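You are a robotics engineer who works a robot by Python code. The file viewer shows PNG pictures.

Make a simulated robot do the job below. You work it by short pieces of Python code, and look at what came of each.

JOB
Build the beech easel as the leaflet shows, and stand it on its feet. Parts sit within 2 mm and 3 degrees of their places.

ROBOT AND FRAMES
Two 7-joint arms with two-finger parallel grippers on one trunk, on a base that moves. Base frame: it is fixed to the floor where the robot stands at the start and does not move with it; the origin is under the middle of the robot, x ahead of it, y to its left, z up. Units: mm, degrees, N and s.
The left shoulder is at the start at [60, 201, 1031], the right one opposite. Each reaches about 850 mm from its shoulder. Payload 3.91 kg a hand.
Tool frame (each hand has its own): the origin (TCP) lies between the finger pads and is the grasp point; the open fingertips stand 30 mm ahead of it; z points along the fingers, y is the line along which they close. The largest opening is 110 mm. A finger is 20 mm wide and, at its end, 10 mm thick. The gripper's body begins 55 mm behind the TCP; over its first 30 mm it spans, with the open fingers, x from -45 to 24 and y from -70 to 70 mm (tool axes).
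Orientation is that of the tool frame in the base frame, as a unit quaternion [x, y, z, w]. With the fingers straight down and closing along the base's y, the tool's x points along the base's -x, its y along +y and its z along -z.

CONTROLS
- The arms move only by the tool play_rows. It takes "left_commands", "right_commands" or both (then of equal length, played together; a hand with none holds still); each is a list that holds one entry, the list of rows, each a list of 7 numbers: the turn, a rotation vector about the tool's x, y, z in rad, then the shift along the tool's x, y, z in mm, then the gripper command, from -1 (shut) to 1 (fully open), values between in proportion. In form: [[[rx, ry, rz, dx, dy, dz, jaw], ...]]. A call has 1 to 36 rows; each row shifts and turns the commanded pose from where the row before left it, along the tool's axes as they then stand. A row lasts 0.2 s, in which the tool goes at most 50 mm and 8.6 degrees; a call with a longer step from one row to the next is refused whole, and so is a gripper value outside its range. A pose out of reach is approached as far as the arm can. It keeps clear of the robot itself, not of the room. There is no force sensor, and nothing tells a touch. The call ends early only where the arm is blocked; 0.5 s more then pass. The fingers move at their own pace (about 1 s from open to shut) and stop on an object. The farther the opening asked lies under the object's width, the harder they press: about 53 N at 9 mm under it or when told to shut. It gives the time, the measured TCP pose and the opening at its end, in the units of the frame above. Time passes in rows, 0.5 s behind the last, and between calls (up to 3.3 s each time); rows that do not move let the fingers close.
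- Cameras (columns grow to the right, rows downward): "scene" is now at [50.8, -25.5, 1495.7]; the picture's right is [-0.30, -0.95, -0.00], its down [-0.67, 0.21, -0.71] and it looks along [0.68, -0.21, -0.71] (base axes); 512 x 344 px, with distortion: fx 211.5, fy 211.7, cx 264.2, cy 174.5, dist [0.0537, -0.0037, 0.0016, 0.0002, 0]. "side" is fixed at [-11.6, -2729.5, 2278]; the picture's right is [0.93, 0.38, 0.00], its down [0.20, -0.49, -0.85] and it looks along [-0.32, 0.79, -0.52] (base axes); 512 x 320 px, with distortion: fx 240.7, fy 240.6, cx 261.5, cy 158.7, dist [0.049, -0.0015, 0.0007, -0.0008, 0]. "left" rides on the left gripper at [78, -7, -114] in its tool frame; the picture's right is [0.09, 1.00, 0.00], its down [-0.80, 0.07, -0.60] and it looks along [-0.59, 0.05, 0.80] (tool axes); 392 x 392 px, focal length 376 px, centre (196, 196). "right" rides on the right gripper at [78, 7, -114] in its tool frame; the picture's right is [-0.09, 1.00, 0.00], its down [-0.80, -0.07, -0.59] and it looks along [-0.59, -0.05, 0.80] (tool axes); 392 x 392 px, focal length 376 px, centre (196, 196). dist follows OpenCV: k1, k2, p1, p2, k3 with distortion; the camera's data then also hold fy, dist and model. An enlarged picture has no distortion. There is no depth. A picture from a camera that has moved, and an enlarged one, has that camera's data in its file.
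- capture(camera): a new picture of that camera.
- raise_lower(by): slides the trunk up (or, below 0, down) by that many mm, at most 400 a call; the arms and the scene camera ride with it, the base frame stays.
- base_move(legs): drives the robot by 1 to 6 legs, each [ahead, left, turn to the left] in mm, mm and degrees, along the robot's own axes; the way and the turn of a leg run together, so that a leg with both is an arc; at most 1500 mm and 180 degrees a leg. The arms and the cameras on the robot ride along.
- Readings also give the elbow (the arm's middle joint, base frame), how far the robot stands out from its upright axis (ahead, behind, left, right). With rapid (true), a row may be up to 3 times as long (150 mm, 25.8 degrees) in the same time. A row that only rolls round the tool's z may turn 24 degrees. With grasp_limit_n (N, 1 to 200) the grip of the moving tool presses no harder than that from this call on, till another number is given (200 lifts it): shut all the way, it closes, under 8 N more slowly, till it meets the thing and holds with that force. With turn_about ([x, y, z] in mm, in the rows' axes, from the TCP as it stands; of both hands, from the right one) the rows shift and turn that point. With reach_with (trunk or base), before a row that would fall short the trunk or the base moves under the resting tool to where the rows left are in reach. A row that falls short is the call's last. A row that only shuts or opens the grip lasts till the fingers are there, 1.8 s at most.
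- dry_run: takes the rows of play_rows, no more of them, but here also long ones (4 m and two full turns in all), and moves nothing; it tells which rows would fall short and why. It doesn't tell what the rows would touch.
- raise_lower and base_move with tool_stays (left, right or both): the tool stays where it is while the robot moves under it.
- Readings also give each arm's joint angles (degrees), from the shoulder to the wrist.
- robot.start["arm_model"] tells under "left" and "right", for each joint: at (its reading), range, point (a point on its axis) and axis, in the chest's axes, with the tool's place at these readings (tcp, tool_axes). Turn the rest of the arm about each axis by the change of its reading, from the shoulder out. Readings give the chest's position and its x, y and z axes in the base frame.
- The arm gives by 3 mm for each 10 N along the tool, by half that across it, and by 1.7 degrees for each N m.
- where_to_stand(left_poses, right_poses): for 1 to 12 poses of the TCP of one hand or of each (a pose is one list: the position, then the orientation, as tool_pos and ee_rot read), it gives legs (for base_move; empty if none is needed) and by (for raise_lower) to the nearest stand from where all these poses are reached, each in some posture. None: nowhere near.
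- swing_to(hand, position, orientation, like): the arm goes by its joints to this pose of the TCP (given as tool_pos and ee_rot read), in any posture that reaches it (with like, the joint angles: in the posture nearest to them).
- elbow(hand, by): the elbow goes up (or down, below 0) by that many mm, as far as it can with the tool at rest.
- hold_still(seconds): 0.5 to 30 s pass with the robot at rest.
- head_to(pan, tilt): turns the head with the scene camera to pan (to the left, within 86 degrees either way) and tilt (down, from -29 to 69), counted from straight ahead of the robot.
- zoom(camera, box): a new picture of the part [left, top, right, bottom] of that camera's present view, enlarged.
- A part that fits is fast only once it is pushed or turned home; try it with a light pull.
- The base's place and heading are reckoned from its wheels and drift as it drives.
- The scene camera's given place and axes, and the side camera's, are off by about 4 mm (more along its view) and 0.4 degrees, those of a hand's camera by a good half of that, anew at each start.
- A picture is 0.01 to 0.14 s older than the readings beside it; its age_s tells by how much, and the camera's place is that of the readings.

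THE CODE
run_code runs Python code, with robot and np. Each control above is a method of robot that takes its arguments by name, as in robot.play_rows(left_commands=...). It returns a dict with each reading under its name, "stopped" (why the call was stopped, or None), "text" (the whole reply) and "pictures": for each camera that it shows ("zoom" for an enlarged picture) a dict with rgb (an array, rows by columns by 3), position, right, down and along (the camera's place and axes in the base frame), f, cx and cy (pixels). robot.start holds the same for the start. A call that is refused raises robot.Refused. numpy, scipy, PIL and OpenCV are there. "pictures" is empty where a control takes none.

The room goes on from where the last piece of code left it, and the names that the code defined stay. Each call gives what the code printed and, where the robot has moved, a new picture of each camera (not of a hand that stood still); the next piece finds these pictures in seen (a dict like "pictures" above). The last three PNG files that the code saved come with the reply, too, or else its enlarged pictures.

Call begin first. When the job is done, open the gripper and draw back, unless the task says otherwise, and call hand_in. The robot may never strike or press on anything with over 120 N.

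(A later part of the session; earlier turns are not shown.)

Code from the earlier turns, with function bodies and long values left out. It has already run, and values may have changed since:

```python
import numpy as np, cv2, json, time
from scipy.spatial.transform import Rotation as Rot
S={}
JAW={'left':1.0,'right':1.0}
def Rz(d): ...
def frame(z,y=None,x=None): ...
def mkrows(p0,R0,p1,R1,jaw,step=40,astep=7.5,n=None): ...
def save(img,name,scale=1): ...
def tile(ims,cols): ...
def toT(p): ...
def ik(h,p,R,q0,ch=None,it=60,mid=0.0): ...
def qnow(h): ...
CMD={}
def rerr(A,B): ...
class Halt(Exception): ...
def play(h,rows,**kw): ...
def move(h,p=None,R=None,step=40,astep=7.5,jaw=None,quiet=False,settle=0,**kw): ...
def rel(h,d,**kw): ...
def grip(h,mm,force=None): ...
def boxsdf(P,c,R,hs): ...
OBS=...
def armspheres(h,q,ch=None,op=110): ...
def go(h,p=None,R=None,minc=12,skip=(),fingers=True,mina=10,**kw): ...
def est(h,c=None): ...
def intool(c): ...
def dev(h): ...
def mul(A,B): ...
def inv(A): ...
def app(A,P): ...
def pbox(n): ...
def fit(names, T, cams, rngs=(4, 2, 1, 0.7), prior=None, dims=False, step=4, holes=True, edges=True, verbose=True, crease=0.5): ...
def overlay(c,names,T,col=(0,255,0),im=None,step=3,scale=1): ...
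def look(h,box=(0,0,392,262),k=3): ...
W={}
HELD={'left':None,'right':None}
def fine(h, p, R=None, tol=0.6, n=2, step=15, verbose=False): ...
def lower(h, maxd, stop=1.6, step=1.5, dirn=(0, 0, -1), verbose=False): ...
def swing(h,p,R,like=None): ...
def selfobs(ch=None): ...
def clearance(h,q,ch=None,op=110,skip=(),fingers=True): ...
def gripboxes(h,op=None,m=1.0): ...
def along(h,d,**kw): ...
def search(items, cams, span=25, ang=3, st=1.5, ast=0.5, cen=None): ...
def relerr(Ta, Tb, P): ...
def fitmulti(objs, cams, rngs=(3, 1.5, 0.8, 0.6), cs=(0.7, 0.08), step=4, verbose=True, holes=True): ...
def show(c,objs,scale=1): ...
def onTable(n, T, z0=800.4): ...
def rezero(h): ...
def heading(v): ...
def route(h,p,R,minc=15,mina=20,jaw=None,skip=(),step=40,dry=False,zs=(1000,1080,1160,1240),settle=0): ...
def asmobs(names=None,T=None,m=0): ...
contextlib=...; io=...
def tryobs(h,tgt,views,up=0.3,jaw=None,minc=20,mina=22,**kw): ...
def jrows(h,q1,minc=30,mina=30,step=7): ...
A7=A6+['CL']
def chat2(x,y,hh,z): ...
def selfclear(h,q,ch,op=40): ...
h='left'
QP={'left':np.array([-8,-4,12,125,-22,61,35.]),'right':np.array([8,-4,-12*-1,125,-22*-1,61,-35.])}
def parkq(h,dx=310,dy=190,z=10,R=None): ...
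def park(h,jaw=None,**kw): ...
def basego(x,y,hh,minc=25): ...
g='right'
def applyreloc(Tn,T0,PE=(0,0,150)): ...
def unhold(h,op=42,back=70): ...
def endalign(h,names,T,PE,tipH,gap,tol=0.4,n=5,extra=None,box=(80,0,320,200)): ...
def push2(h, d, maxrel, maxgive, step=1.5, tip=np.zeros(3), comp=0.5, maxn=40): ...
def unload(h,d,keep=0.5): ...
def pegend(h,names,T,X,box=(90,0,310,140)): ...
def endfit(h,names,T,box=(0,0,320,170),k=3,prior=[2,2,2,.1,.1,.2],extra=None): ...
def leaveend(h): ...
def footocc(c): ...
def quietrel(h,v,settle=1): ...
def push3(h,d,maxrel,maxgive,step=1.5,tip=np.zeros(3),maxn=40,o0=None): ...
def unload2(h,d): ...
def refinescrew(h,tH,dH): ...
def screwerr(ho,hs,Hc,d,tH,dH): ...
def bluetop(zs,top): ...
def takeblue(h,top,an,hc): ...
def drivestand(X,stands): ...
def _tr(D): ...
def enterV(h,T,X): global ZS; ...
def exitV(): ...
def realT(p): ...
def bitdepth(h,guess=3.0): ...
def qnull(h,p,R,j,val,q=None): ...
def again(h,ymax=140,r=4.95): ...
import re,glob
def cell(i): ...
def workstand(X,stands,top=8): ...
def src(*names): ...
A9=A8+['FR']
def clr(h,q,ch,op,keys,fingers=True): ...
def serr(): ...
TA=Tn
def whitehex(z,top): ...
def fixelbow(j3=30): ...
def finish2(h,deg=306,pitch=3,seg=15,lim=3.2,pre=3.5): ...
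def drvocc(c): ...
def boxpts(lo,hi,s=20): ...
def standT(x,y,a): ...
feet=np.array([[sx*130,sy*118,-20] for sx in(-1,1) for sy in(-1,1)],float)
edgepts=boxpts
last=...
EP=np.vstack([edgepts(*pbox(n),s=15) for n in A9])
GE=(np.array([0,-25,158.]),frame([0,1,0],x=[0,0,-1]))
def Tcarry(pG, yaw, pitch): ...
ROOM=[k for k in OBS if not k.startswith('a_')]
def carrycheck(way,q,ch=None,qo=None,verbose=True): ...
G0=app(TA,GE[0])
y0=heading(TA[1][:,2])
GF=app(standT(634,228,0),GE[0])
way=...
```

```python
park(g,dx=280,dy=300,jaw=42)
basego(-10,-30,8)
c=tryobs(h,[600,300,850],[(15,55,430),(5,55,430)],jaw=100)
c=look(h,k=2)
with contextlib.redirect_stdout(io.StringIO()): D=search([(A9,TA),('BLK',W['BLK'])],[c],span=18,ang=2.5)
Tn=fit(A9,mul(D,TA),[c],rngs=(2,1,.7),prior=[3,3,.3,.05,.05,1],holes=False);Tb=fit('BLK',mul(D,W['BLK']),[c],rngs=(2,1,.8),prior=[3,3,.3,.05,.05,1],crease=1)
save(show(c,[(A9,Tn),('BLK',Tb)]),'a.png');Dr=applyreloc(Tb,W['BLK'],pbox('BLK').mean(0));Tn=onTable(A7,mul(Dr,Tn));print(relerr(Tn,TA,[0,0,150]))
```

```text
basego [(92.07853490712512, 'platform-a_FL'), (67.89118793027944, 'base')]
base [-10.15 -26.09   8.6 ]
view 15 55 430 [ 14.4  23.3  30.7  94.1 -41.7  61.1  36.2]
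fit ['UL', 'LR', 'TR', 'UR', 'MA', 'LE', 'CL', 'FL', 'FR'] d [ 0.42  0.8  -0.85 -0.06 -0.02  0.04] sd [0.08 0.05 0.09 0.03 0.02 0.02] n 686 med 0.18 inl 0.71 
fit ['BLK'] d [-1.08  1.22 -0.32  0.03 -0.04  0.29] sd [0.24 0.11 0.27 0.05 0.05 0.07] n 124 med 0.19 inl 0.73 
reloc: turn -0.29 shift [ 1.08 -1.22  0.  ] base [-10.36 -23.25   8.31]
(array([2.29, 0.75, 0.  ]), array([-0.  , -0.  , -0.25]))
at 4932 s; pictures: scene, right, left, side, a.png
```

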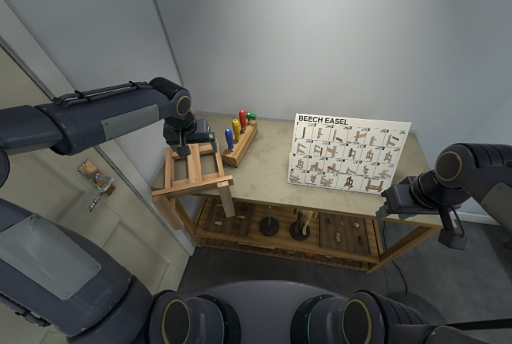

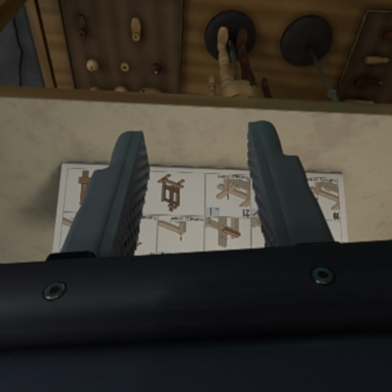

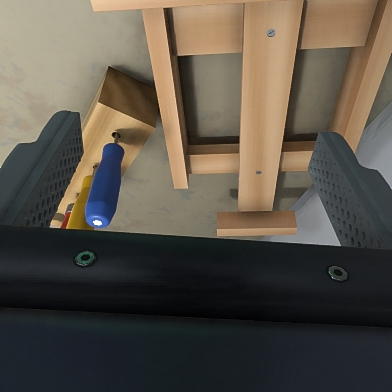

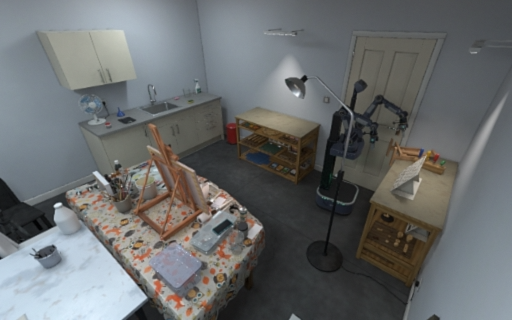

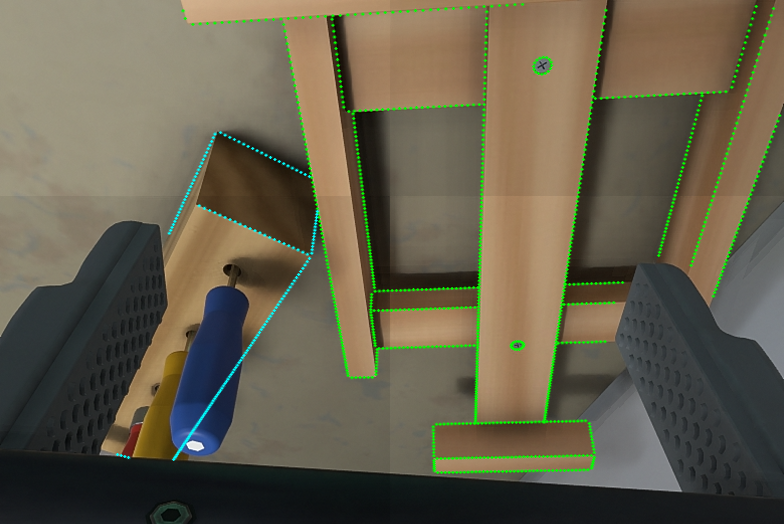

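```python
TA=Tn;W['A']=TA;asmobs(A9,TA);GE=(np.array([0,-21,157.]),GE[1])
pG,RG=mul(TA,GE);grip(h,74);route(h,pG+[0,0,90],RG,jaw=74,minc=15,settle=2);rezero(h)
c=look(h,k=2);TA=onTable(A7,fit(A9,TA,[c],rngs=(3,1.5,.7),prior=[3,3,.3,.05,.05,1],holes=False));W['A']=TA;pG,RG=mul(TA,GE);save(overlay(c,A9,TA),'b.png',0.7)
go(h,pG+[0,0,50],RG,quiet=True,minc=6);fine(h,pG+[0,0,42],RG);rel(h,[0,0,-42],step=11,settle=1,quiet=True);print(dev(h))
w=grip(h,0,force=12);w=grip(h,0,force=200);play(h,[[0,0,0,0,0,0,-1]]*2);print(dev(h),qnow(h))
if not 48<w<54: raise Halt('odd width')
EH=mul(inv(est(h)),TA)
rel(h,[0,0,16],step=3,quiet=True,settle=3);print(dev(h),est(h)[0]-pG,S['left_opening'])
def inhandA():
    c=look(h,k=3);ci=intool(c);ci['occ']=[((np.zeros(3),np.eye(3)),a,b) for a,b in gripboxes(h)]
    Th=fit(A9,EH,[ci],rngs=(4,2,1,.7),prior=[1,1,1,3,3,3],holes=False,verbose=False);print('in hand: shift',relerr(Th,EH,GE[0])[0],'turn',rerr(Th[1],EH[1]));save(overlay(ci,A9,Th),'a.png',0.6);return Th
Th=inhandA()
```

```text
left opening 73.8
fit ['UL', 'LR', 'TR', 'UR', 'MA', 'LE', 'CL', 'FL', 'FR'] d [-0.34  0.29 -1.37 -0.02  0.03  0.12] sd [0.06 0.05 0.11 0.04 0.04 0.04] n 235 med 0.11 inl 0.73 
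(array([ 2.47, -1.82,  0.69]), array([ 0.04,  0.11, -0.22]))
left opening 52.1
left opening 51.9
(array([ 2.03, -1.38,  0.97]), array([ 0.04,  0.14, -0.19])) [ 20.8  67.2  21.1  55.3 -45.1  62.7  25.1]
(array([ 2.47, -0.3 ,  0.84]), array([-0.02,  0.13, -0.24])) [ 0.15  0.93 16.  ] 51.9
in hand: shift [-0.4   0.06  1.48] turn [-0.03  0.62  0.07]
at 4944 s; pictures: scene, left, side, b.png, a.png
```

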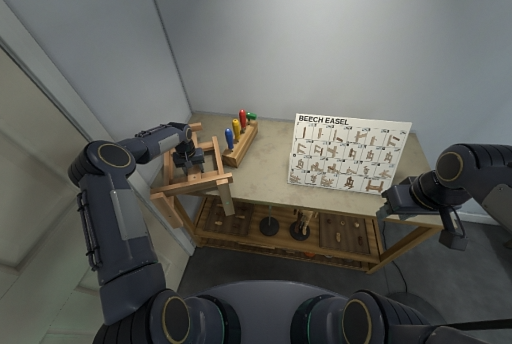

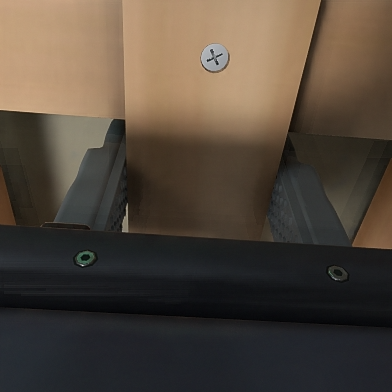

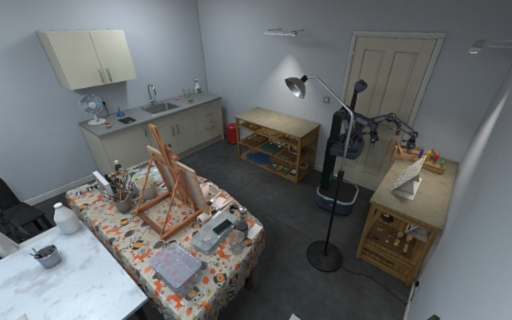

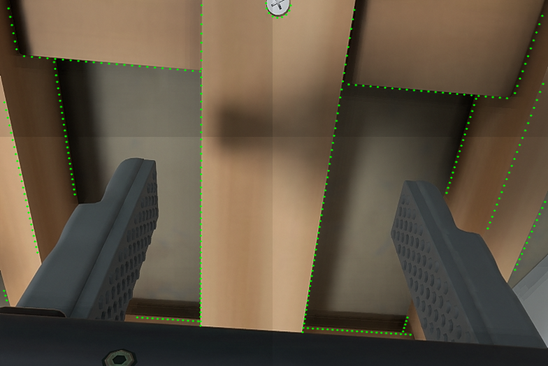

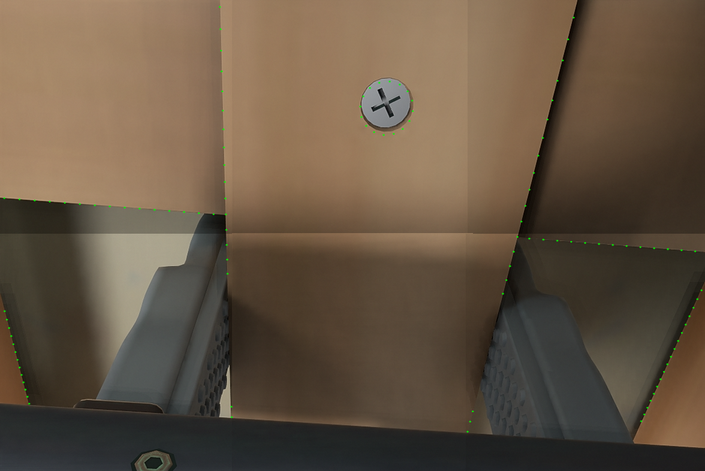

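```python
EH=Th;GE=inv(EH);GEp=GE[0].copy()
rezero(h);print(toT(S['left_elbow']))
for k in [k for k in OBS if k.startswith('a_')]: OBS.pop(k)
HELD[h]=(A9,EH)
Tc=mul(CMD[h],EH);G0=CMD[h][0].copy();y0=heading(Tc[1][:,2]);print(G0,y0,np.degrees(np.arcsin(Tc[1][2,2])))
GF=app(standT(634,228,0),GE[0])
way=[(G0,y0,0),(G0+[-22,-4,20],y0,0),(G0+[-40,-8,145],y0,0),([510,345,1075],21,15),([505,322,1090],14,40),([505,280,1085],6,65),([520,245,1050],0,90),([550,228,1012],0,90),(GF+[0,0,28],0,90),(GF,0,90)]
o=carrycheck(way,qnow(h))
def carry(a,b,step=10,astep=3):
    n=int(max(1,np.ceil(np.linalg.norm(np.array(b[0])-a[0])/step),np.ceil(max(abs(b[1]-a[1]),abs(b[2]-a[2]))/astep)));rows=[];p0,R0=CMD[h]
    ts=np.linspace(0,1,n+3)[1:];ts=0.5*ts+0.5*(3*ts**2-2*ts**3)
    for t in ts:
        p,R=mul(Tcarry(np.array(a[0])*(1-t)+np.array(b[0])*t,a[1]*(1-t)+b[1]*t,a[2]*(1-t)+b[2]*t),GE);rows+=mkrows(p0,R0,p,R,JAW[h],n=1);p0,R0=p,R
    play(h,rows+[[0,0,0,0,0,0,JAW[h]]]);print(np.round(b[0]),b[2],'dev',dev(h),qnow(h),'elbow',toT(S['left_elbow']).round(),S['left_opening'])
if o[0][1][0]>4 and o[1][1][0]>4:
    carry(way[0],way[1],step=6);carry(way[1],way[2])
Th=inhandA()
```

```text
[ 283.3   373.59 1210.6 ]
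[564.15 365.44 865.24] 23.602892516297224 -0.5013392100651706
[542. 361. 885.] (np.float64(23.602892516297224), 0) ik 0.0 easel 10 block ownarm 132 arm 45 table:f [ 21.  60.  21.  65. -45.  61.  28.]
[ 524.  357. 1010.] (np.float64(23.602892516297224), 0) ik 0.0 easel 13 block ownarm 108 arm 76 table:f [ 20.  46.  25.  68. -40.  73.  27.]
[ 510  345 1075] (21, 15) ik 0.0 easel 24 leftwall ownarm 119 arm 129 leftwall:85 [ 20.  32.  27.  83. -44.  60.  32.]
[ 505  322 1090] (14, 40) ik 0.2 easel 34 handle ownarm 137 arm 142 leftwall:85 [ 17.  20.  20. 106. -68.  27.  53.]
[ 505  280 1085] (6, 65) ik 0.1 easel 46 handle ownarm 137 arm 135 leftwall:85 [  27.   24.   30.  123. -159.   33.  132.]
[ 520  245 1050] (0, 90) ik 28.7 easel 36 block ownarm 133 arm 7 handle:83 [  67.  115.  101.  123. -161.   48.   30.]
[ 550  228 1012] (0, 90) ik 41.4 easel 36 table ownarm 148 arm 26 self [  65.  115.   97.  115. -161.   41.   30.]
[ 611.  228. 1005.] (0, 90) ik 41.2 easel 25 tools ownarm 147 arm 30 tools:f [  56.  115.  100.  102. -161.   35.   28.]
[611. 228. 977.] (0, 90) ik 45.0 easel 0 table ownarm 147 arm 29 tools:f [  58.  115.   96.  100. -161.   31.   28.]
[542. 361. 885.] 0 dev (array([ 1.66, -0.77, -0.35]), array([-0.21,  0.06, -0.19])) [ 21.3  59.7  21.2  64.4 -44.2  61.5  27.5] elbow [ 267.  378. 1239.] 51.9
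[ 524.  357. 1010.] 0 dev (array([ 0.02, -1.61, -0.29]), array([-0.16,  0.05, -0.23])) [ 19.9  45.8  25.3  67.7 -40.   73.   26.7] elbow [ 223.  371. 1305.] 51.9
in hand: shift [ 0.11  0.02 -0.09] turn [ 0.03 -0.09 -0.04]
at 4949 s; pictures: scene, left, side, a.png
```

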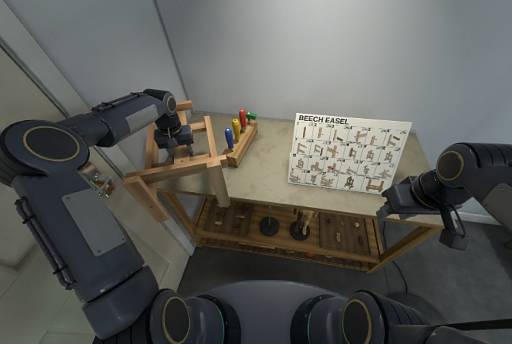

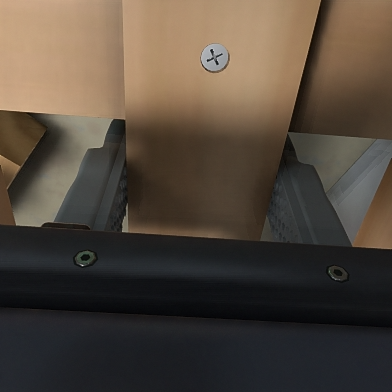

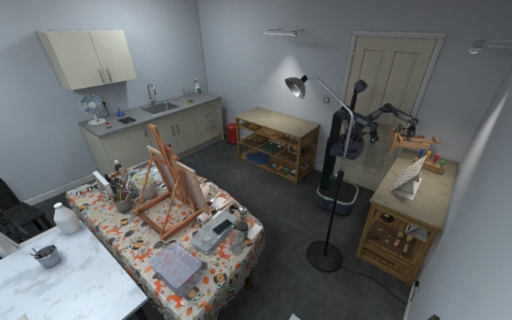

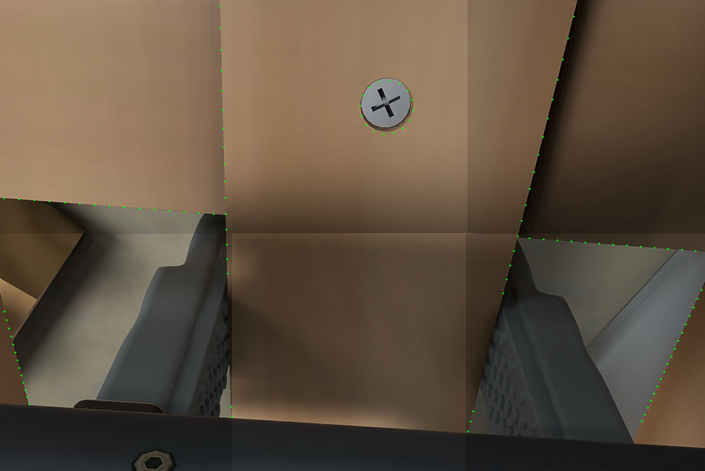

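```python
w4=([505,322,1090],14,35)
carry(way[2],way[3]);carry(way[3],w4)
p,R=CMD[h]
for j3 in (10,0,-10,-20,-30):
    q=qnull(h,p,R,2,j3);o=carrycheck([w4,([505,280,1085],6,65),way[6],way[7],way[8]],q,verbose=False);print(q.round(),[x[4].round().tolist() for x in o[:2]],max(x[0] for x in o)<1,min(x[3] for x in o))
Th=inhandA()
```

```text
[ 510  345 1075] 15 dev (array([-0.04, -1.26,  0.38]), array([-0.15,  0.12, -0.05])) [ 21.4  31.7  28.9  83.2 -44.8  60.4  32.2] elbow [ 159.  364. 1362.] 51.9
[ 505  322 1090] 35 dev (array([ 0.16, -2.07,  0.69]), array([-0.42,  0.12, -0.15])) [ 21.   21.4  26.2 101.9 -58.5  34.3  42.9] elbow [ 111.  348. 1395.] 51.9
[  8.  20.  10. 102. -51.  30.  38.] [[22.0, 23.0, 24.0, 122.0, -161.0, 32.0, 136.0], [67.0, 115.0, 101.0, 123.0, -161.0, 48.0, 30.0]] False (7.7046671498697705, 'handle:83')
[  0.  20.   0. 102. -45.  28.  34.] [[22.0, 23.0, 24.0, 122.0, -161.0, 32.0, 136.0], [67.0, 115.0, 101.0, 123.0, -161.0, 48.0, 30.0]] False (7.704667164787132, 'handle:83')
[ -8.  20. -10. 102. -39.  26.  29.] [[-54.0, 48.0, -75.0, 122.0, -34.0, -42.0, 47.0], [-42.0, 69.0, -62.0, 124.0, -2.0, -83.0, 36.0]] True (27.908362802857404, 'tools:f')
[-16.  21. -20. 102. -31.  24.  23.] [[-51.0, 42.0, -69.0, 123.0, -30.0, -38.0, 37.0], [-39.0, 64.0, -57.0, 124.0, -4.0, -83.0, 29.0]] True (27.908355693707197, 'tools:f')
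[-23.  22. -30. 102. -22.  23.  16.] [[-45.0, 34.0, -59.0, 122.0, -23.0, -34.0, 23.0], [-33.0, 57.0, -49.0, 124.0, -7.0, -82.0, 20.0]] True (27.908342271242482, 'tools:f')
in hand: shift [ 0.1   0.01 -0.07] turn [ 0.03 -0.18 -0.04]
at 4955 s; pictures: scene, left, side, a.png
```

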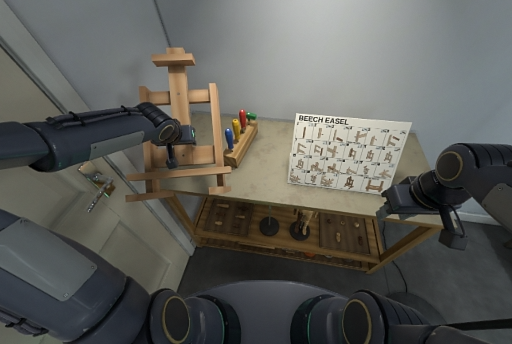

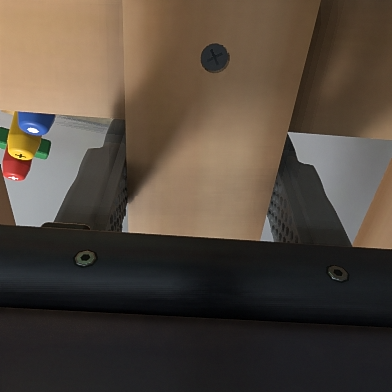

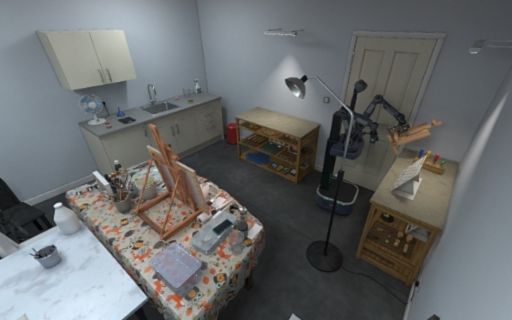

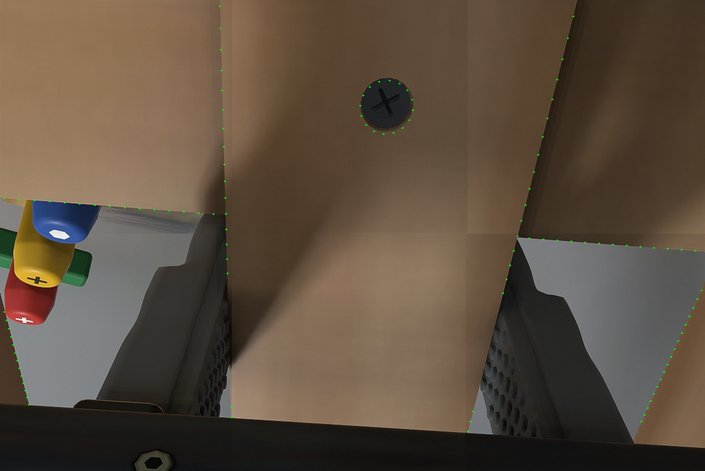

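```python
p,R=CMD[h]
for j3 in (18,8,-2,-12,-22,-32,-42):
    q=qnull(h,p,R,2,j3)
    with contextlib.redirect_stdout(io.StringIO()): r=swing(h,p,R,q)
    print(qnow(h),est(h)[0]-p,r['stopped'],S['left_opening'])
    if r['stopped'] or abs(qnow(h)[2]-j3)>8: break
move(h,p,R,quiet=True,step=3,settle=1);Th=inhandA();print(toT(S['left_elbow']))
```

```text
[ 13.9  20.5  16.8 102.  -54.7  31.7  40.4] [-0.25  0.23  0.13] None 51.9
[  7.6  20.    8.9 102.1 -50.4  29.7  37.5] [-0.26 -0.73 -0.09] None 51.9
[  7.6  20.    8.9 102.1 -50.5  29.8  37.6] [-0.47 -0.33 -0.18] None 51.9
in hand: shift [ 0.12  0.01 -0.06] turn [ 0.03 -0.18 -0.03]
[ 112.76  321.53 1411.2 ]
at 4959 s; pictures: scene, side, a.png
```

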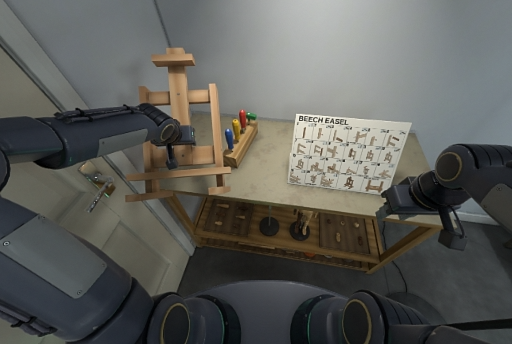

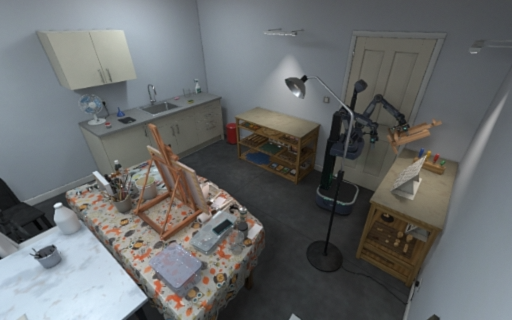

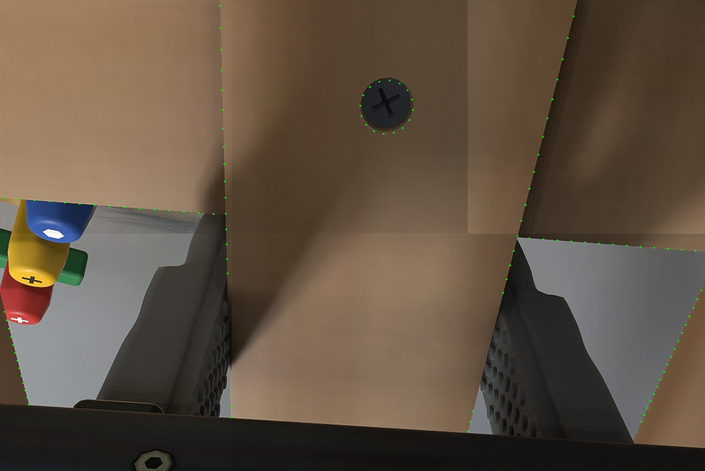

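```python
for j3 in (-12,-27,-42):
    q=qnull(h,p,R,2,j3)
    with contextlib.redirect_stdout(io.StringIO()): r=swing(h,p,R,q)
    print(q.round(),qnow(h),est(h)[0]-p,r['stopped'],S['left_opening'])
    if r['stopped'] or abs(qnow(h)[2]-j3)>12: break
move(h,p,R,quiet=True,step=3,settle=1);Th=inhandA();print(toT(S['left_elbow']));print(r['text'][:400])
```

```text
[ -9.  21. -12. 102. -38.  25.  28.] [ -7.6  20.2 -10.  101.9 -38.4  25.9  28.7] [-0.27 -0.39  0.47] None 51.9
[-21.  22. -27. 102. -24.  23.  18.] [-20.7  21.8 -26.8 101.8 -24.   23.2  17.2] [-0.09  0.11  0.45] None 51.9
[-32.  25. -42. 102.  -6.  21.   3.] [-31.3  24.4 -40.9 101.9  -7.9  21.7   4.1] [-0.4  -0.06  1.02] None 51.9
in hand: shift [ 0.17  0.01 -0.03] turn [ 0.05 -0.16 -0.03]
[ 131.78  240.31 1428.4 ]
time_s: 4962.3
left_tool_pos: [567.9, 182.4, 1090.7]
left_ee_rot: [0.003, 0.953, 0.0, 0.302]
left_opening: 51.9
left_joint angles: [-31.3, 24.4, -40.9, 101.9, -7.9, 21.7, 4.1]
left_elbow: [184.3, 190.1, 1428.8]
right_tool_pos: [233.6, -356.6, 1125.3]
right_ee_rot: [0.052, 0.995, -0.005, 0.086]
right_opening: 41.7
right_joint angles: [13.7, -19.5, 5.3, 125.1, -18.3, 62.2, -3.5]
right_elbow: [-98.5,
at 4963 s; pictures: scene, side, a.png
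```

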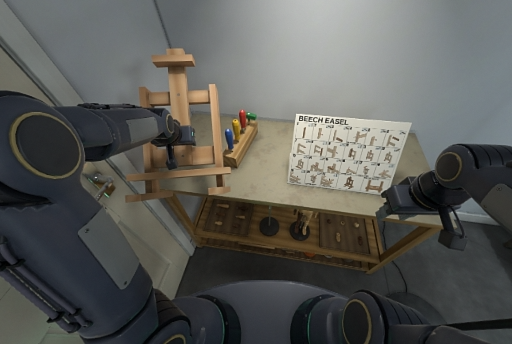

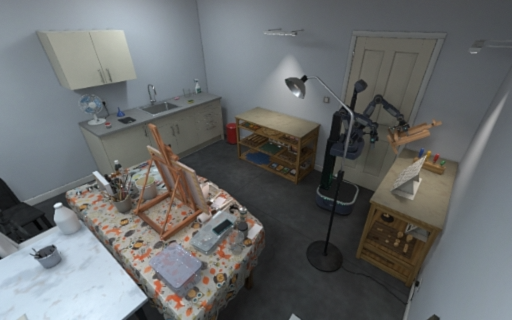

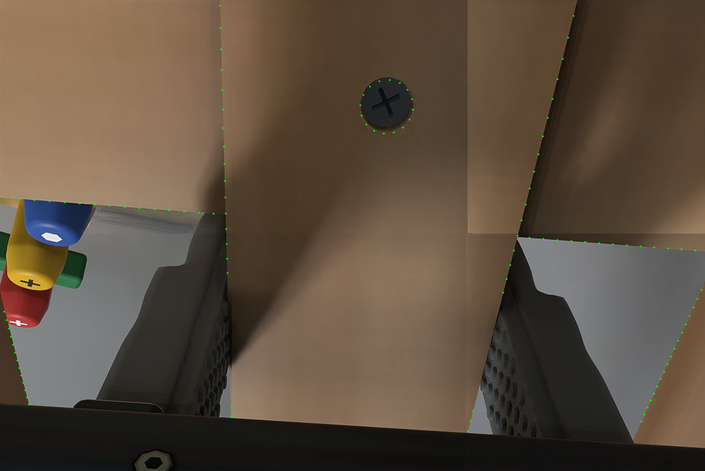

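```python
W_=[w4,([505,310,1088],12,45),([505,296,1087],9,55),([505,280,1085],6,65),([512,262,1068],3,78),([520,245,1050],0,90)]
for a,b in zip(W_[:-1],W_[1:]):
    o=carrycheck([a,b],qnow(h),verbose=False)[0]
    if o[0]>1 or o[1][0]<15 or o[3][0]<25 or abs(o[4][4])>70: print('refused',o);break
    carry(a,b);cur=b
Th=inhandA()
```

```text
[ 505  310 1088] 45 dev (array([ 0.21,  0.27, -1.14]), array([0.14, 0.12, 0.36])) [-35.5  24.3 -44.7 110.1 -10.4   4.6   6.5] elbow [ 128.  229. 1433.] 51.9
[ 505  296 1087] 55 dev (array([-0.12, -0.95, -0.67]), array([-0.06,  0.02,  0.12])) [-35.8  24.6 -44.7 117.2 -11.1 -12.7   5.6] elbow [ 127.  227. 1432.] 51.9
[ 505  280 1085] 65 dev (array([0.63, 0.54, 0.35]), array([0.07, 0.15, 0.1 ])) [-33.2  27.  -42.6 122.4 -12.3 -30.5   5.3] elbow [ 144.  227. 1426.] 51.9
[ 512  262 1068] 78 dev (array([-0.45,  0.  , -0.55]), array([ 0.01,  0.45, -0.09])) [-27.   37.2 -38.5 125.7 -12.4 -57.    6.7] elbow [ 201.  216. 1400.] 51.9
[ 520  245 1050] 90 dev (array([-0.  , -0.22, -1.08]), array([0.11, 0.63, 0.16])) [-21.3  49.2 -34.1 123.9 -10.5 -79.5   6.9] elbow [ 259.  207. 1355.] 51.9
in hand: shift [ 0.29 -0.03  0.04] turn [ 0.   -0.07  0.03]
at 4973 s; pictures: scene, left, side, a.png
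```

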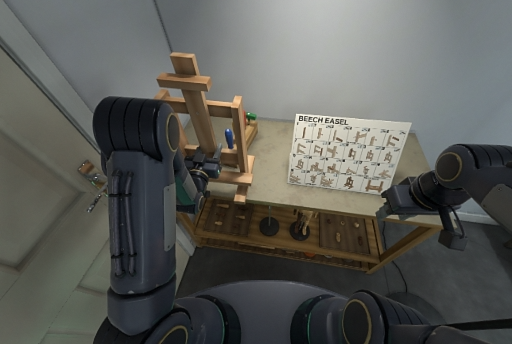

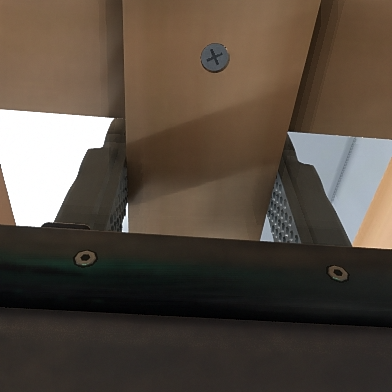

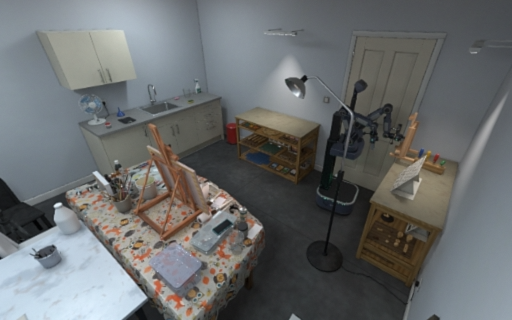

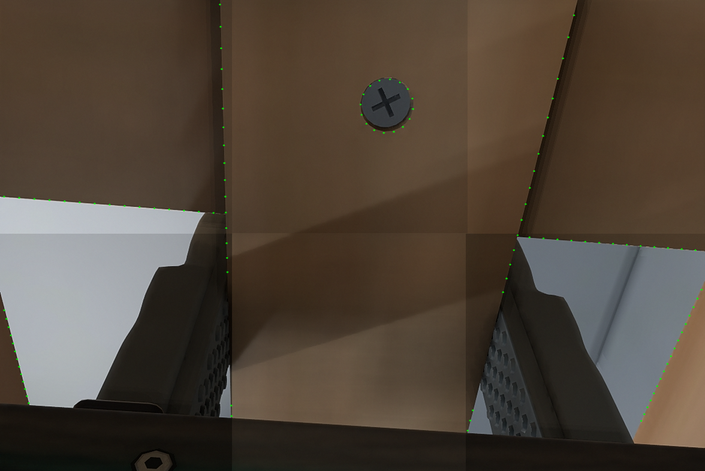

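```python
w7=([545,228,1012],0,90)
o=carrycheck([cur,w7],qnow(h));carry(cur,w7);cur=w7
Tc=mul(est(h),EH);asmobs(A9,Tc);HL=HELD[h];HELD[h]=None
try: tryobs(g,[620,200,860],[(65,28,430),(60,35,430),(55,40,450)],jaw=100,minc=25,mina=30)
finally:
    HELD[h]=HL
    for k in [k for k in OBS if k.startswith('a_')]: OBS.pop(k)
c=look(g,k=3);Tv=fit(A9,Tc,[c],rngs=(5,2.5,1,.7),prior=[3,3,3,1,1,1],holes=False);Tb=fit('BLK',W['BLK'],[c],rngs=(4,2,1),prior=[3,3,2,.05,.05,.5],crease=1)
print(relerr(Tv,Tc,[0,0,0]),Tv[1][:,2],relerr(Tb,W['BLK'],pbox('BLK').mean(0)));save(show(c,[(A9,Tv),('BLK',Tb)]),'a.png')
```

```text
[ 545  228 1012] (0, 90) ik 0.0 easel 36 table ownarm 137 arm 94 tools:f [-20.  58. -31. 117.  -6. -81.   6.]
[ 545  228 1012] 90 dev (array([ 0.39,  0.41, -0.22]), array([ 0.19, -0.04,  0.12])) [-19.6  57.7 -30.4 117.5  -6.  -81.6   6. ] elbow [ 291.  194. 1320.] 51.9
view 65 28 430 [ 13.9  32.4  25.3 107.6   2.5  18.9 -58. ]
fit ['UL', 'LR', 'TR', 'UR', 'MA', 'LE', 'CL', 'FL', 'FR'] d [-2.3   0.65 -2.27 -0.06 -0.46 -0.04] sd [0.09 0.12 0.1  0.03 0.03 0.02] n 626 med 0.11 inl 0.85 
fit ['BLK'] d [ 0.65 -1.35 -1.55  0.01 -0.02 -0.22] sd [0.34 0.34 0.22 0.04 0.04 0.1 ] n 170 med 0.05 inl 0.96 
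(array([-0.53,  0.41, -2.26]), array([-0.06, -0.46, -0.04])) [-0.01 -0.    1.  ] (array([ 0.65, -1.35, -1.55]), array([ 0.01, -0.02, -0.22]))
at 4978 s; pictures: scene, right, left, side, a.png
```

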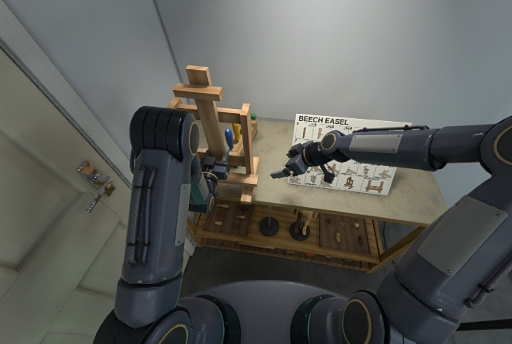

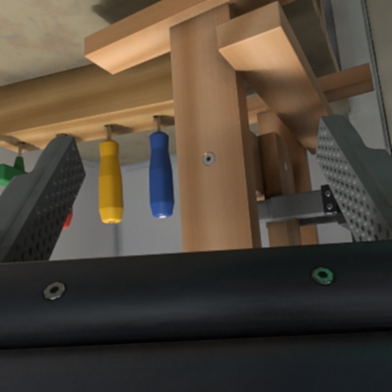

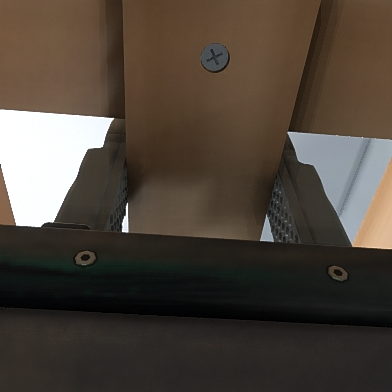

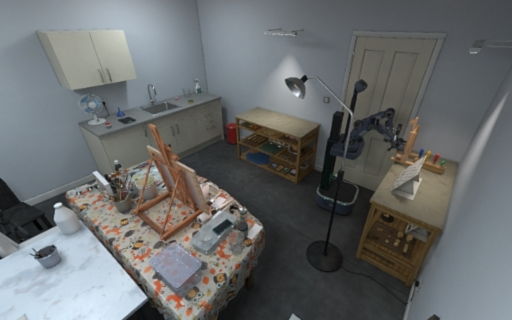

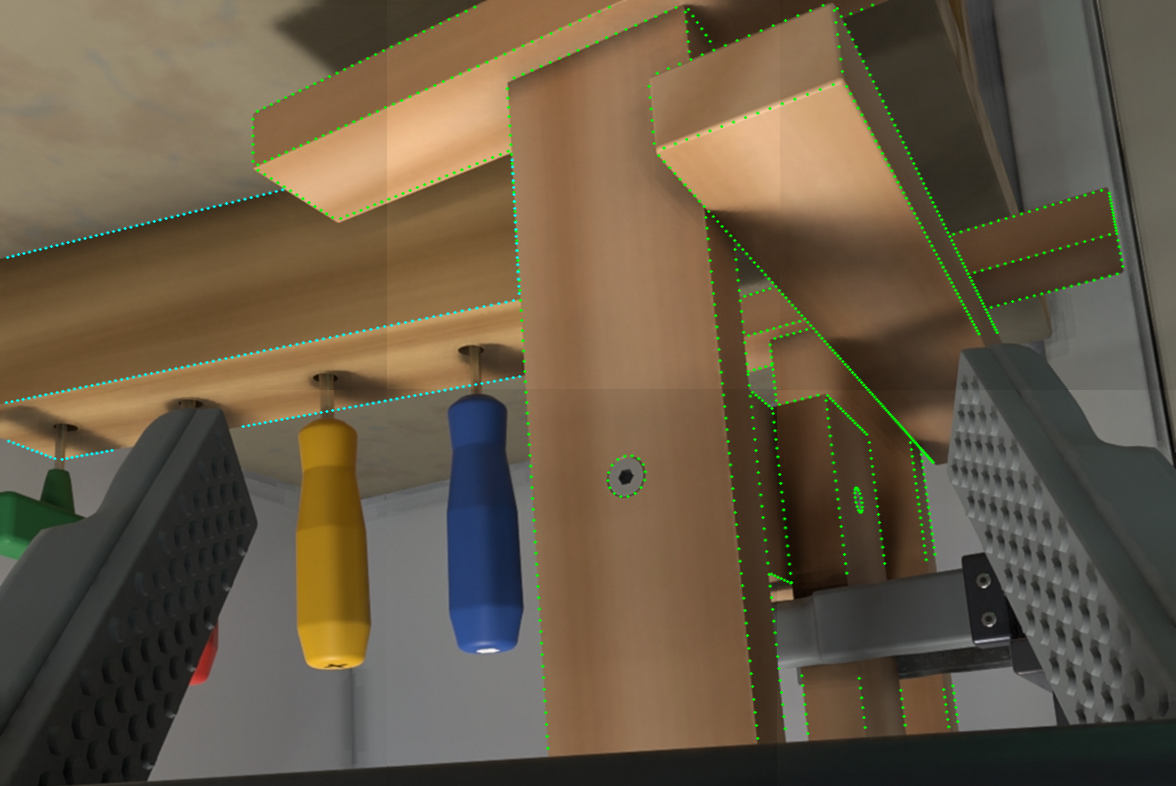

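```python
w8=(GF+[0,0,22],0,90.3)
o=carrycheck([cur,w8],qnow(h));carry(cur,w8,step=8);cur=w8
rezero(h);rel(h,[0,0,-15],step=5,quiet=True,settle=2);print(dev(h),est(h)[0]-GF);rezero(h)
t,g_=lower(h,14,stop=2.0,step=1,verbose=True);print(est(h)[0]-GF)
c=look(g,k=2);Tv=fit(A9,mul(est(h),EH),[c],rngs=(4,2,1,.7),prior=[3,3,3,1,1,1],holes=False);print(Tv[0],Tv[1][:,2]*57.3);save(show(c,[(A9,Tv)]),'a.png')
```

```text
[611. 228. 999.] (0, 90.3) ik 0.0 easel 22 table ownarm 137 arm 28 tools:f [-18.  63. -29. 103.  -5. -72.   7.]
[611. 228. 999.] 90.3 dev (array([ 0.3 ,  0.01, -1.64]), array([0.2 , 0.28, 0.14])) [-17.7  62.7 -28.6 103.2  -4.8 -72.5   6.4] elbow [ 309.  192. 1292.] 51.9
(array([ 1.06,  0.63, -0.27]), array([0.22, 0.28, 0.2 ])) [1.3  0.64 5.42]
  t 1.0 give -0.53 [-1.08  1.24 -0.58] [0.22 0.32 0.17]
  t 2.0 give 1.52 [-0.76  0.65  1.46] [0.21 0.26 0.13]
  t 3.0 give 0.79 [-0.22  1.12  0.74] [0.25 0.22 0.17]
  t 4.0 give 0.62 [0.22 0.91 0.56] [0.19 0.26 0.23]
  t 5.0 give 0.16 [-0.92  0.04  0.1 ] [0.04 0.13 0.11]
  t 6.0 give 0.82 [-0.45  0.1   0.76] [0.07 0.29 0.1 ]
  t 7.0 give 2.29 [0.01 0.3  2.24] [0.06 0.26 0.12]
[1.1  0.81 0.71]
fit ['UL', 'LR', 'TR', 'UR', 'MA', 'LE', 'CL', 'FL', 'FR'] d [-1.4   0.84 -0.2   0.08 -0.43 -0.09] sd [0.12 0.14 0.12 0.03 0.03 0.02] n 745 med 0.17 inl 0.75 
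[635.49 230.16 820.93] [-0.48 -0.14 57.3 ]
at 4986 s; pictures: scene, left, side, a.png
```

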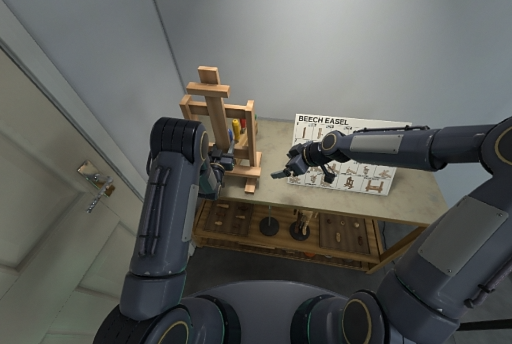

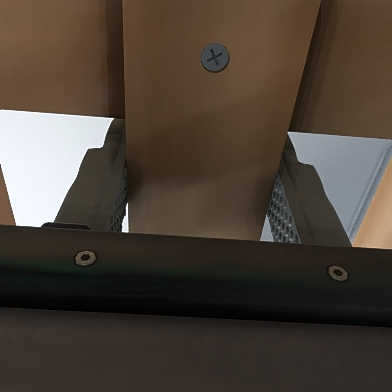

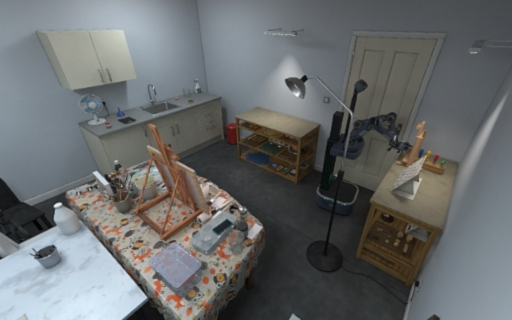

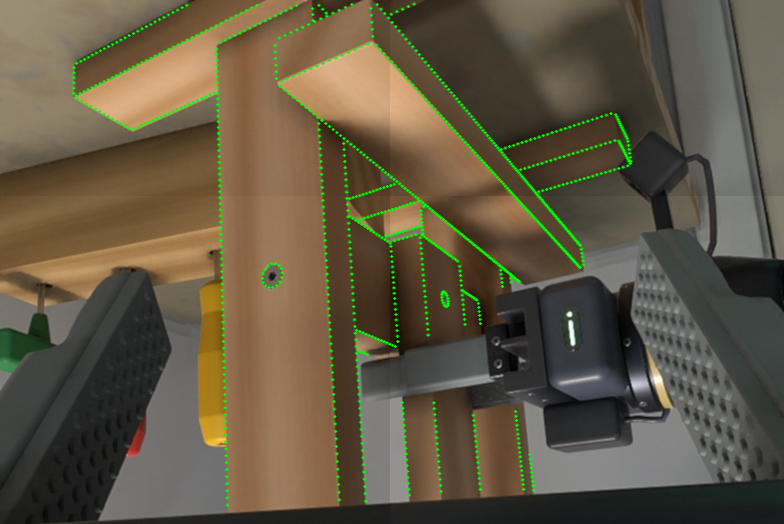

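```python
z0=est(h)[0][2];rel(h,[0,0,-1.5],quiet=True,settle=2);print(dev(h),est(h)[0][2]-z0)
if est(h)[0][2]-z0>-0.9:
    rel(h,[0,0,1.5],quiet=True,settle=1)
    grip(h,56);grip(h,78);HELD[h]=None;print(dev(h))
    along(h,-45,step=8,quiet=True);along(h,-70,step=15,quiet=True,settle=2);rezero(h);print(qnow(h))
    c=look(g,k=2);TS=fit(A9,Tv,[c],rngs=(4,2,1,.7),prior=[3,3,3,1,1,1],holes=False);print(TS[0],TS[1][:,2]*57.3,heading(TS[1][:,1]));save(show(c,[(A9,TS)]),'a.png')
```

```text
(array([ 0.86, -0.05,  3.64]), array([0.04, 0.2 , 0.09])) -0.09176953218684503
left opening 55.8
left opening 77.7
(array([0.01, 0.75, 0.65]), array([ 0.07, -0.02,  0.17]))
[-15.7  64.2 -29.  123.4  -6.  -95.1   5.2]
fit ['UL', 'LR', 'TR', 'UR', 'MA', 'LE', 'CL', 'FL', 'FR'] d [ 2.75  0.05 -2.28 -0.11  0.6   0.05] sd [0.1  0.12 0.1  0.03 0.03 0.02] n 871 med 0.16 inl 0.76 
[635.94 229.79 818.64] [ 0.12 -0.03 57.3 ] 0.08413609659534793
at 4992 s; pictures: scene, left, side, a.png
```

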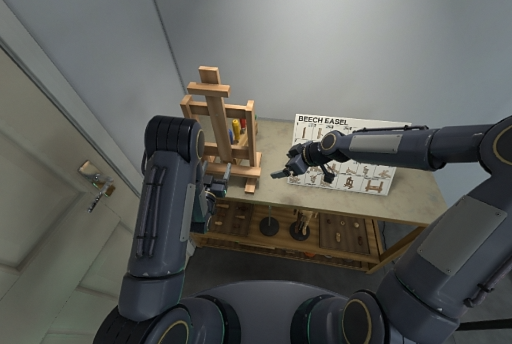

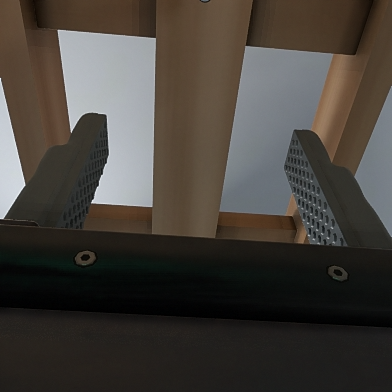

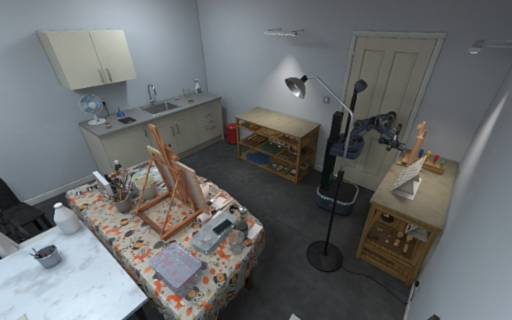

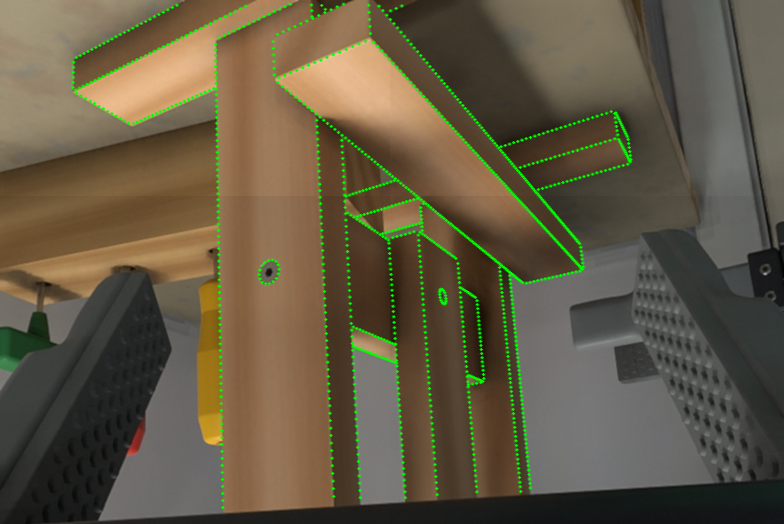

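```python
open('/workdir/notes.txt','a').write('t=4992 easel standing at (636,230), released. Only final inspection + hand_in left\n')
TS=(np.array([TS[0][0],TS[0][1],820.4]),Rz(heading(TS[1][:,1])-90));W['A']=TS;asmobs(A9,TS)
p_,R_,ql=parkq(h,dx=280,dy=260);jrows(h,ql,minc=25,mina=30);print(qnow(h),toT(S['left_elbow']))
cams=[];ims=[]
for tg,views in ((app(TS,[0,-40,400]),[(50,20,380),(45,28,400)]),(app(TS,[0,-30,60]),[(35,40,480),(40,45,480)])):
    try:
        tryobs(g,tg,views,jaw=100,minc=25,mina=30,zs=(1080,1160,1240,1320));c=look(g,k=3);cams.append(c);save(c['rgb'],'ab'[len(cams)-1]+'.png',0.8)
    except Halt as e: print(e)
```

```text
jrows (66.5216367862541, 'a_MA:f') 133
[ 15.6 -20.4  15.5 127.8 -16.3  62.    4.3] [-102.  247. 1423.]
[ 15.6 -20.4  15.5 127.8 -16.3  62.    4.3] [-102.48  246.8  1423.  ]
view 50 20 380 [-26.2  11.   15.4  85.9 -17.7  46.8  -0.2]
view 35 40 480 [-40.1  24.3   6.  104.8 -39.   41.4  41.3]
at 5002 s; pictures: scene, right, left, side, a.png, b.png
```

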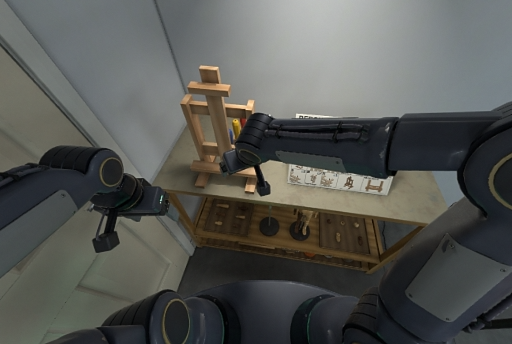

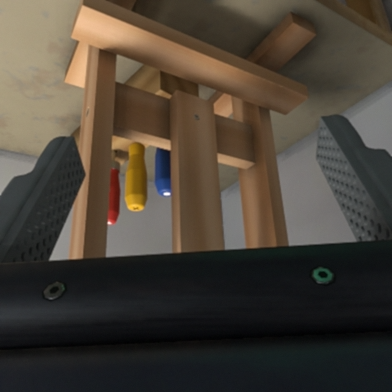

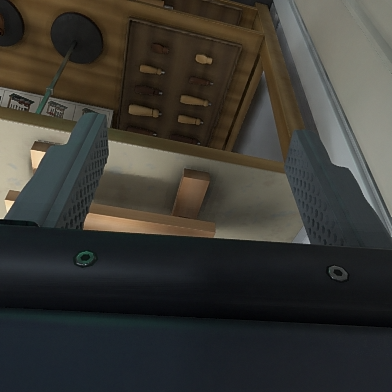

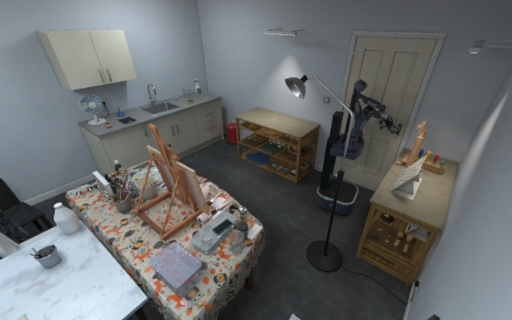

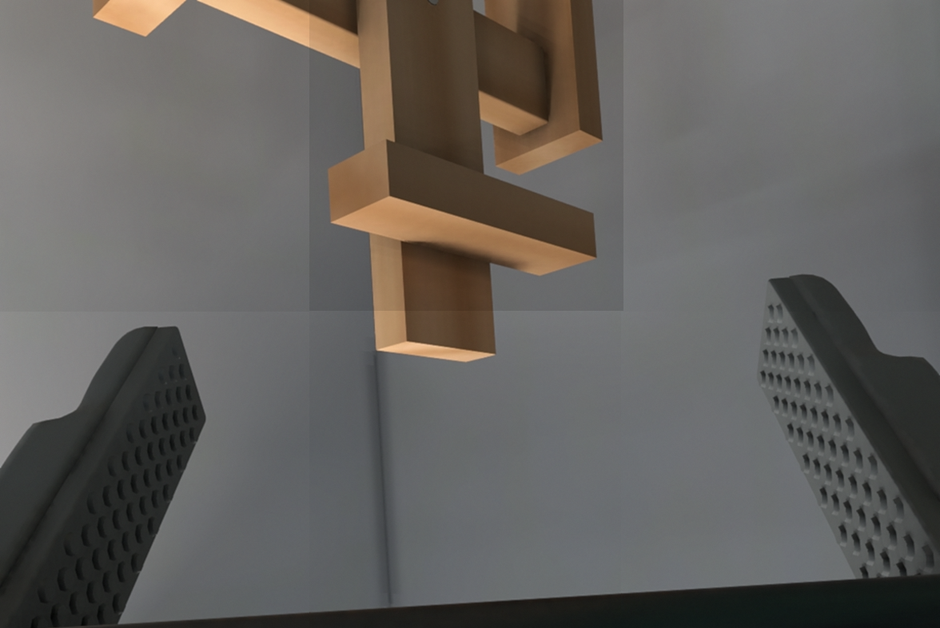

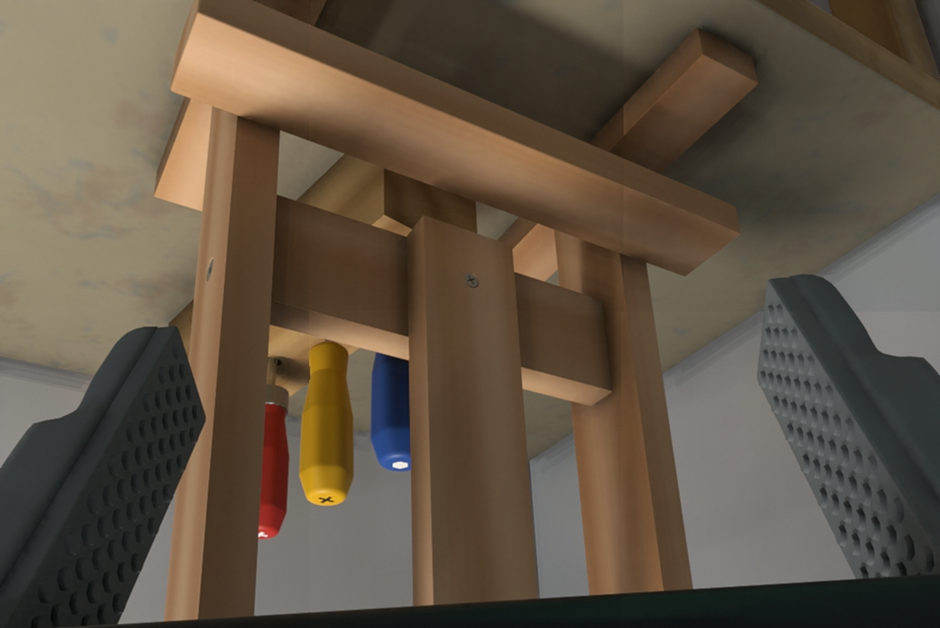

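```python
park(g,dx=260,dy=300,jaw=100)
for tg,views in ((app(TS,[0,-30,60]),[(-15,38,480),(-10,42,480)]),(app(TS,[0,-40,340]),[(-15,28,430),(-10,35,430)])):
    try:
        tryobs(h,tg,views,jaw=100,minc=30,mina=30,zs=(1080,1160,1240,1320));c=look(h,k=3);cams.append(c)
    except Halt as e: print(e)
print(len(cams))
# refine every camera against the whole easel, then free one part at a time
with contextlib.redirect_stdout(io.StringIO()): (Tw,),cs=fitmulti([(A9,TS,[2,2,1,.2,.2,.5])],cams,holes=False)
print(Tw[0],Tw[1][:,2]*57.3)
for n in A9:
    rest=[k for k in A9 if k!=n]
    with contextlib.redirect_stdout(io.StringIO()): (Ta,Tp),cs2=fitmulti([(rest,Tw,[1,1,1,.1,.1,.1]),(n,Tw,[3,3,3,2,2,2])],cs,holes=False)
    e,a=relerr(Tp,Ta,pbox(n).mean(0));print(n,(e@Ta[1]).round(1),(a@Ta[1]).round(1))
save(tile([cv2.resize(show(c,[(A9,Tw)]),(700,470)) for c in cs],2),'a.png')
```

```text
view -15 38 480 [  9.7  -4.5   2.8 120.5  -3.8  33.8 -32.5]
view -15 28 430 [  5.2 -14.5   8.6  94.5  -1.1  61.5 -26. ]
4
[636.67 229.3  819.18] [ 0.13 -0.09 57.3 ]
UL [ 0.2  0.4 -0.2] [ 0.  -0.1 -0.5]
LR [0.2 0.4 0. ] [-0.1  0.1  0.1]
TR [ 0.1 -0.  -0.1] [ 0.7 -0.   0.2]
UR [-0.1  0.1 -0.2] [-0.2  0.1  0. ]
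MA [ 0.  -0.1  0.3] [-0.   0.  -0.3]
LE [ 0.1 -0.2 -0.2] [0.5 0.  0.1]
CL [ 0.1 -0.2  0.1] [ 0.3  0.1 -0.2]
FL [-0.2 -0.2  0.9] [ 0.4  1.9 -0. ]
FR [-0.3  1.6  0.6] [-0.2 -0.4  0.1]
at 5009 s; pictures: scene, right, left, side, a.png
```

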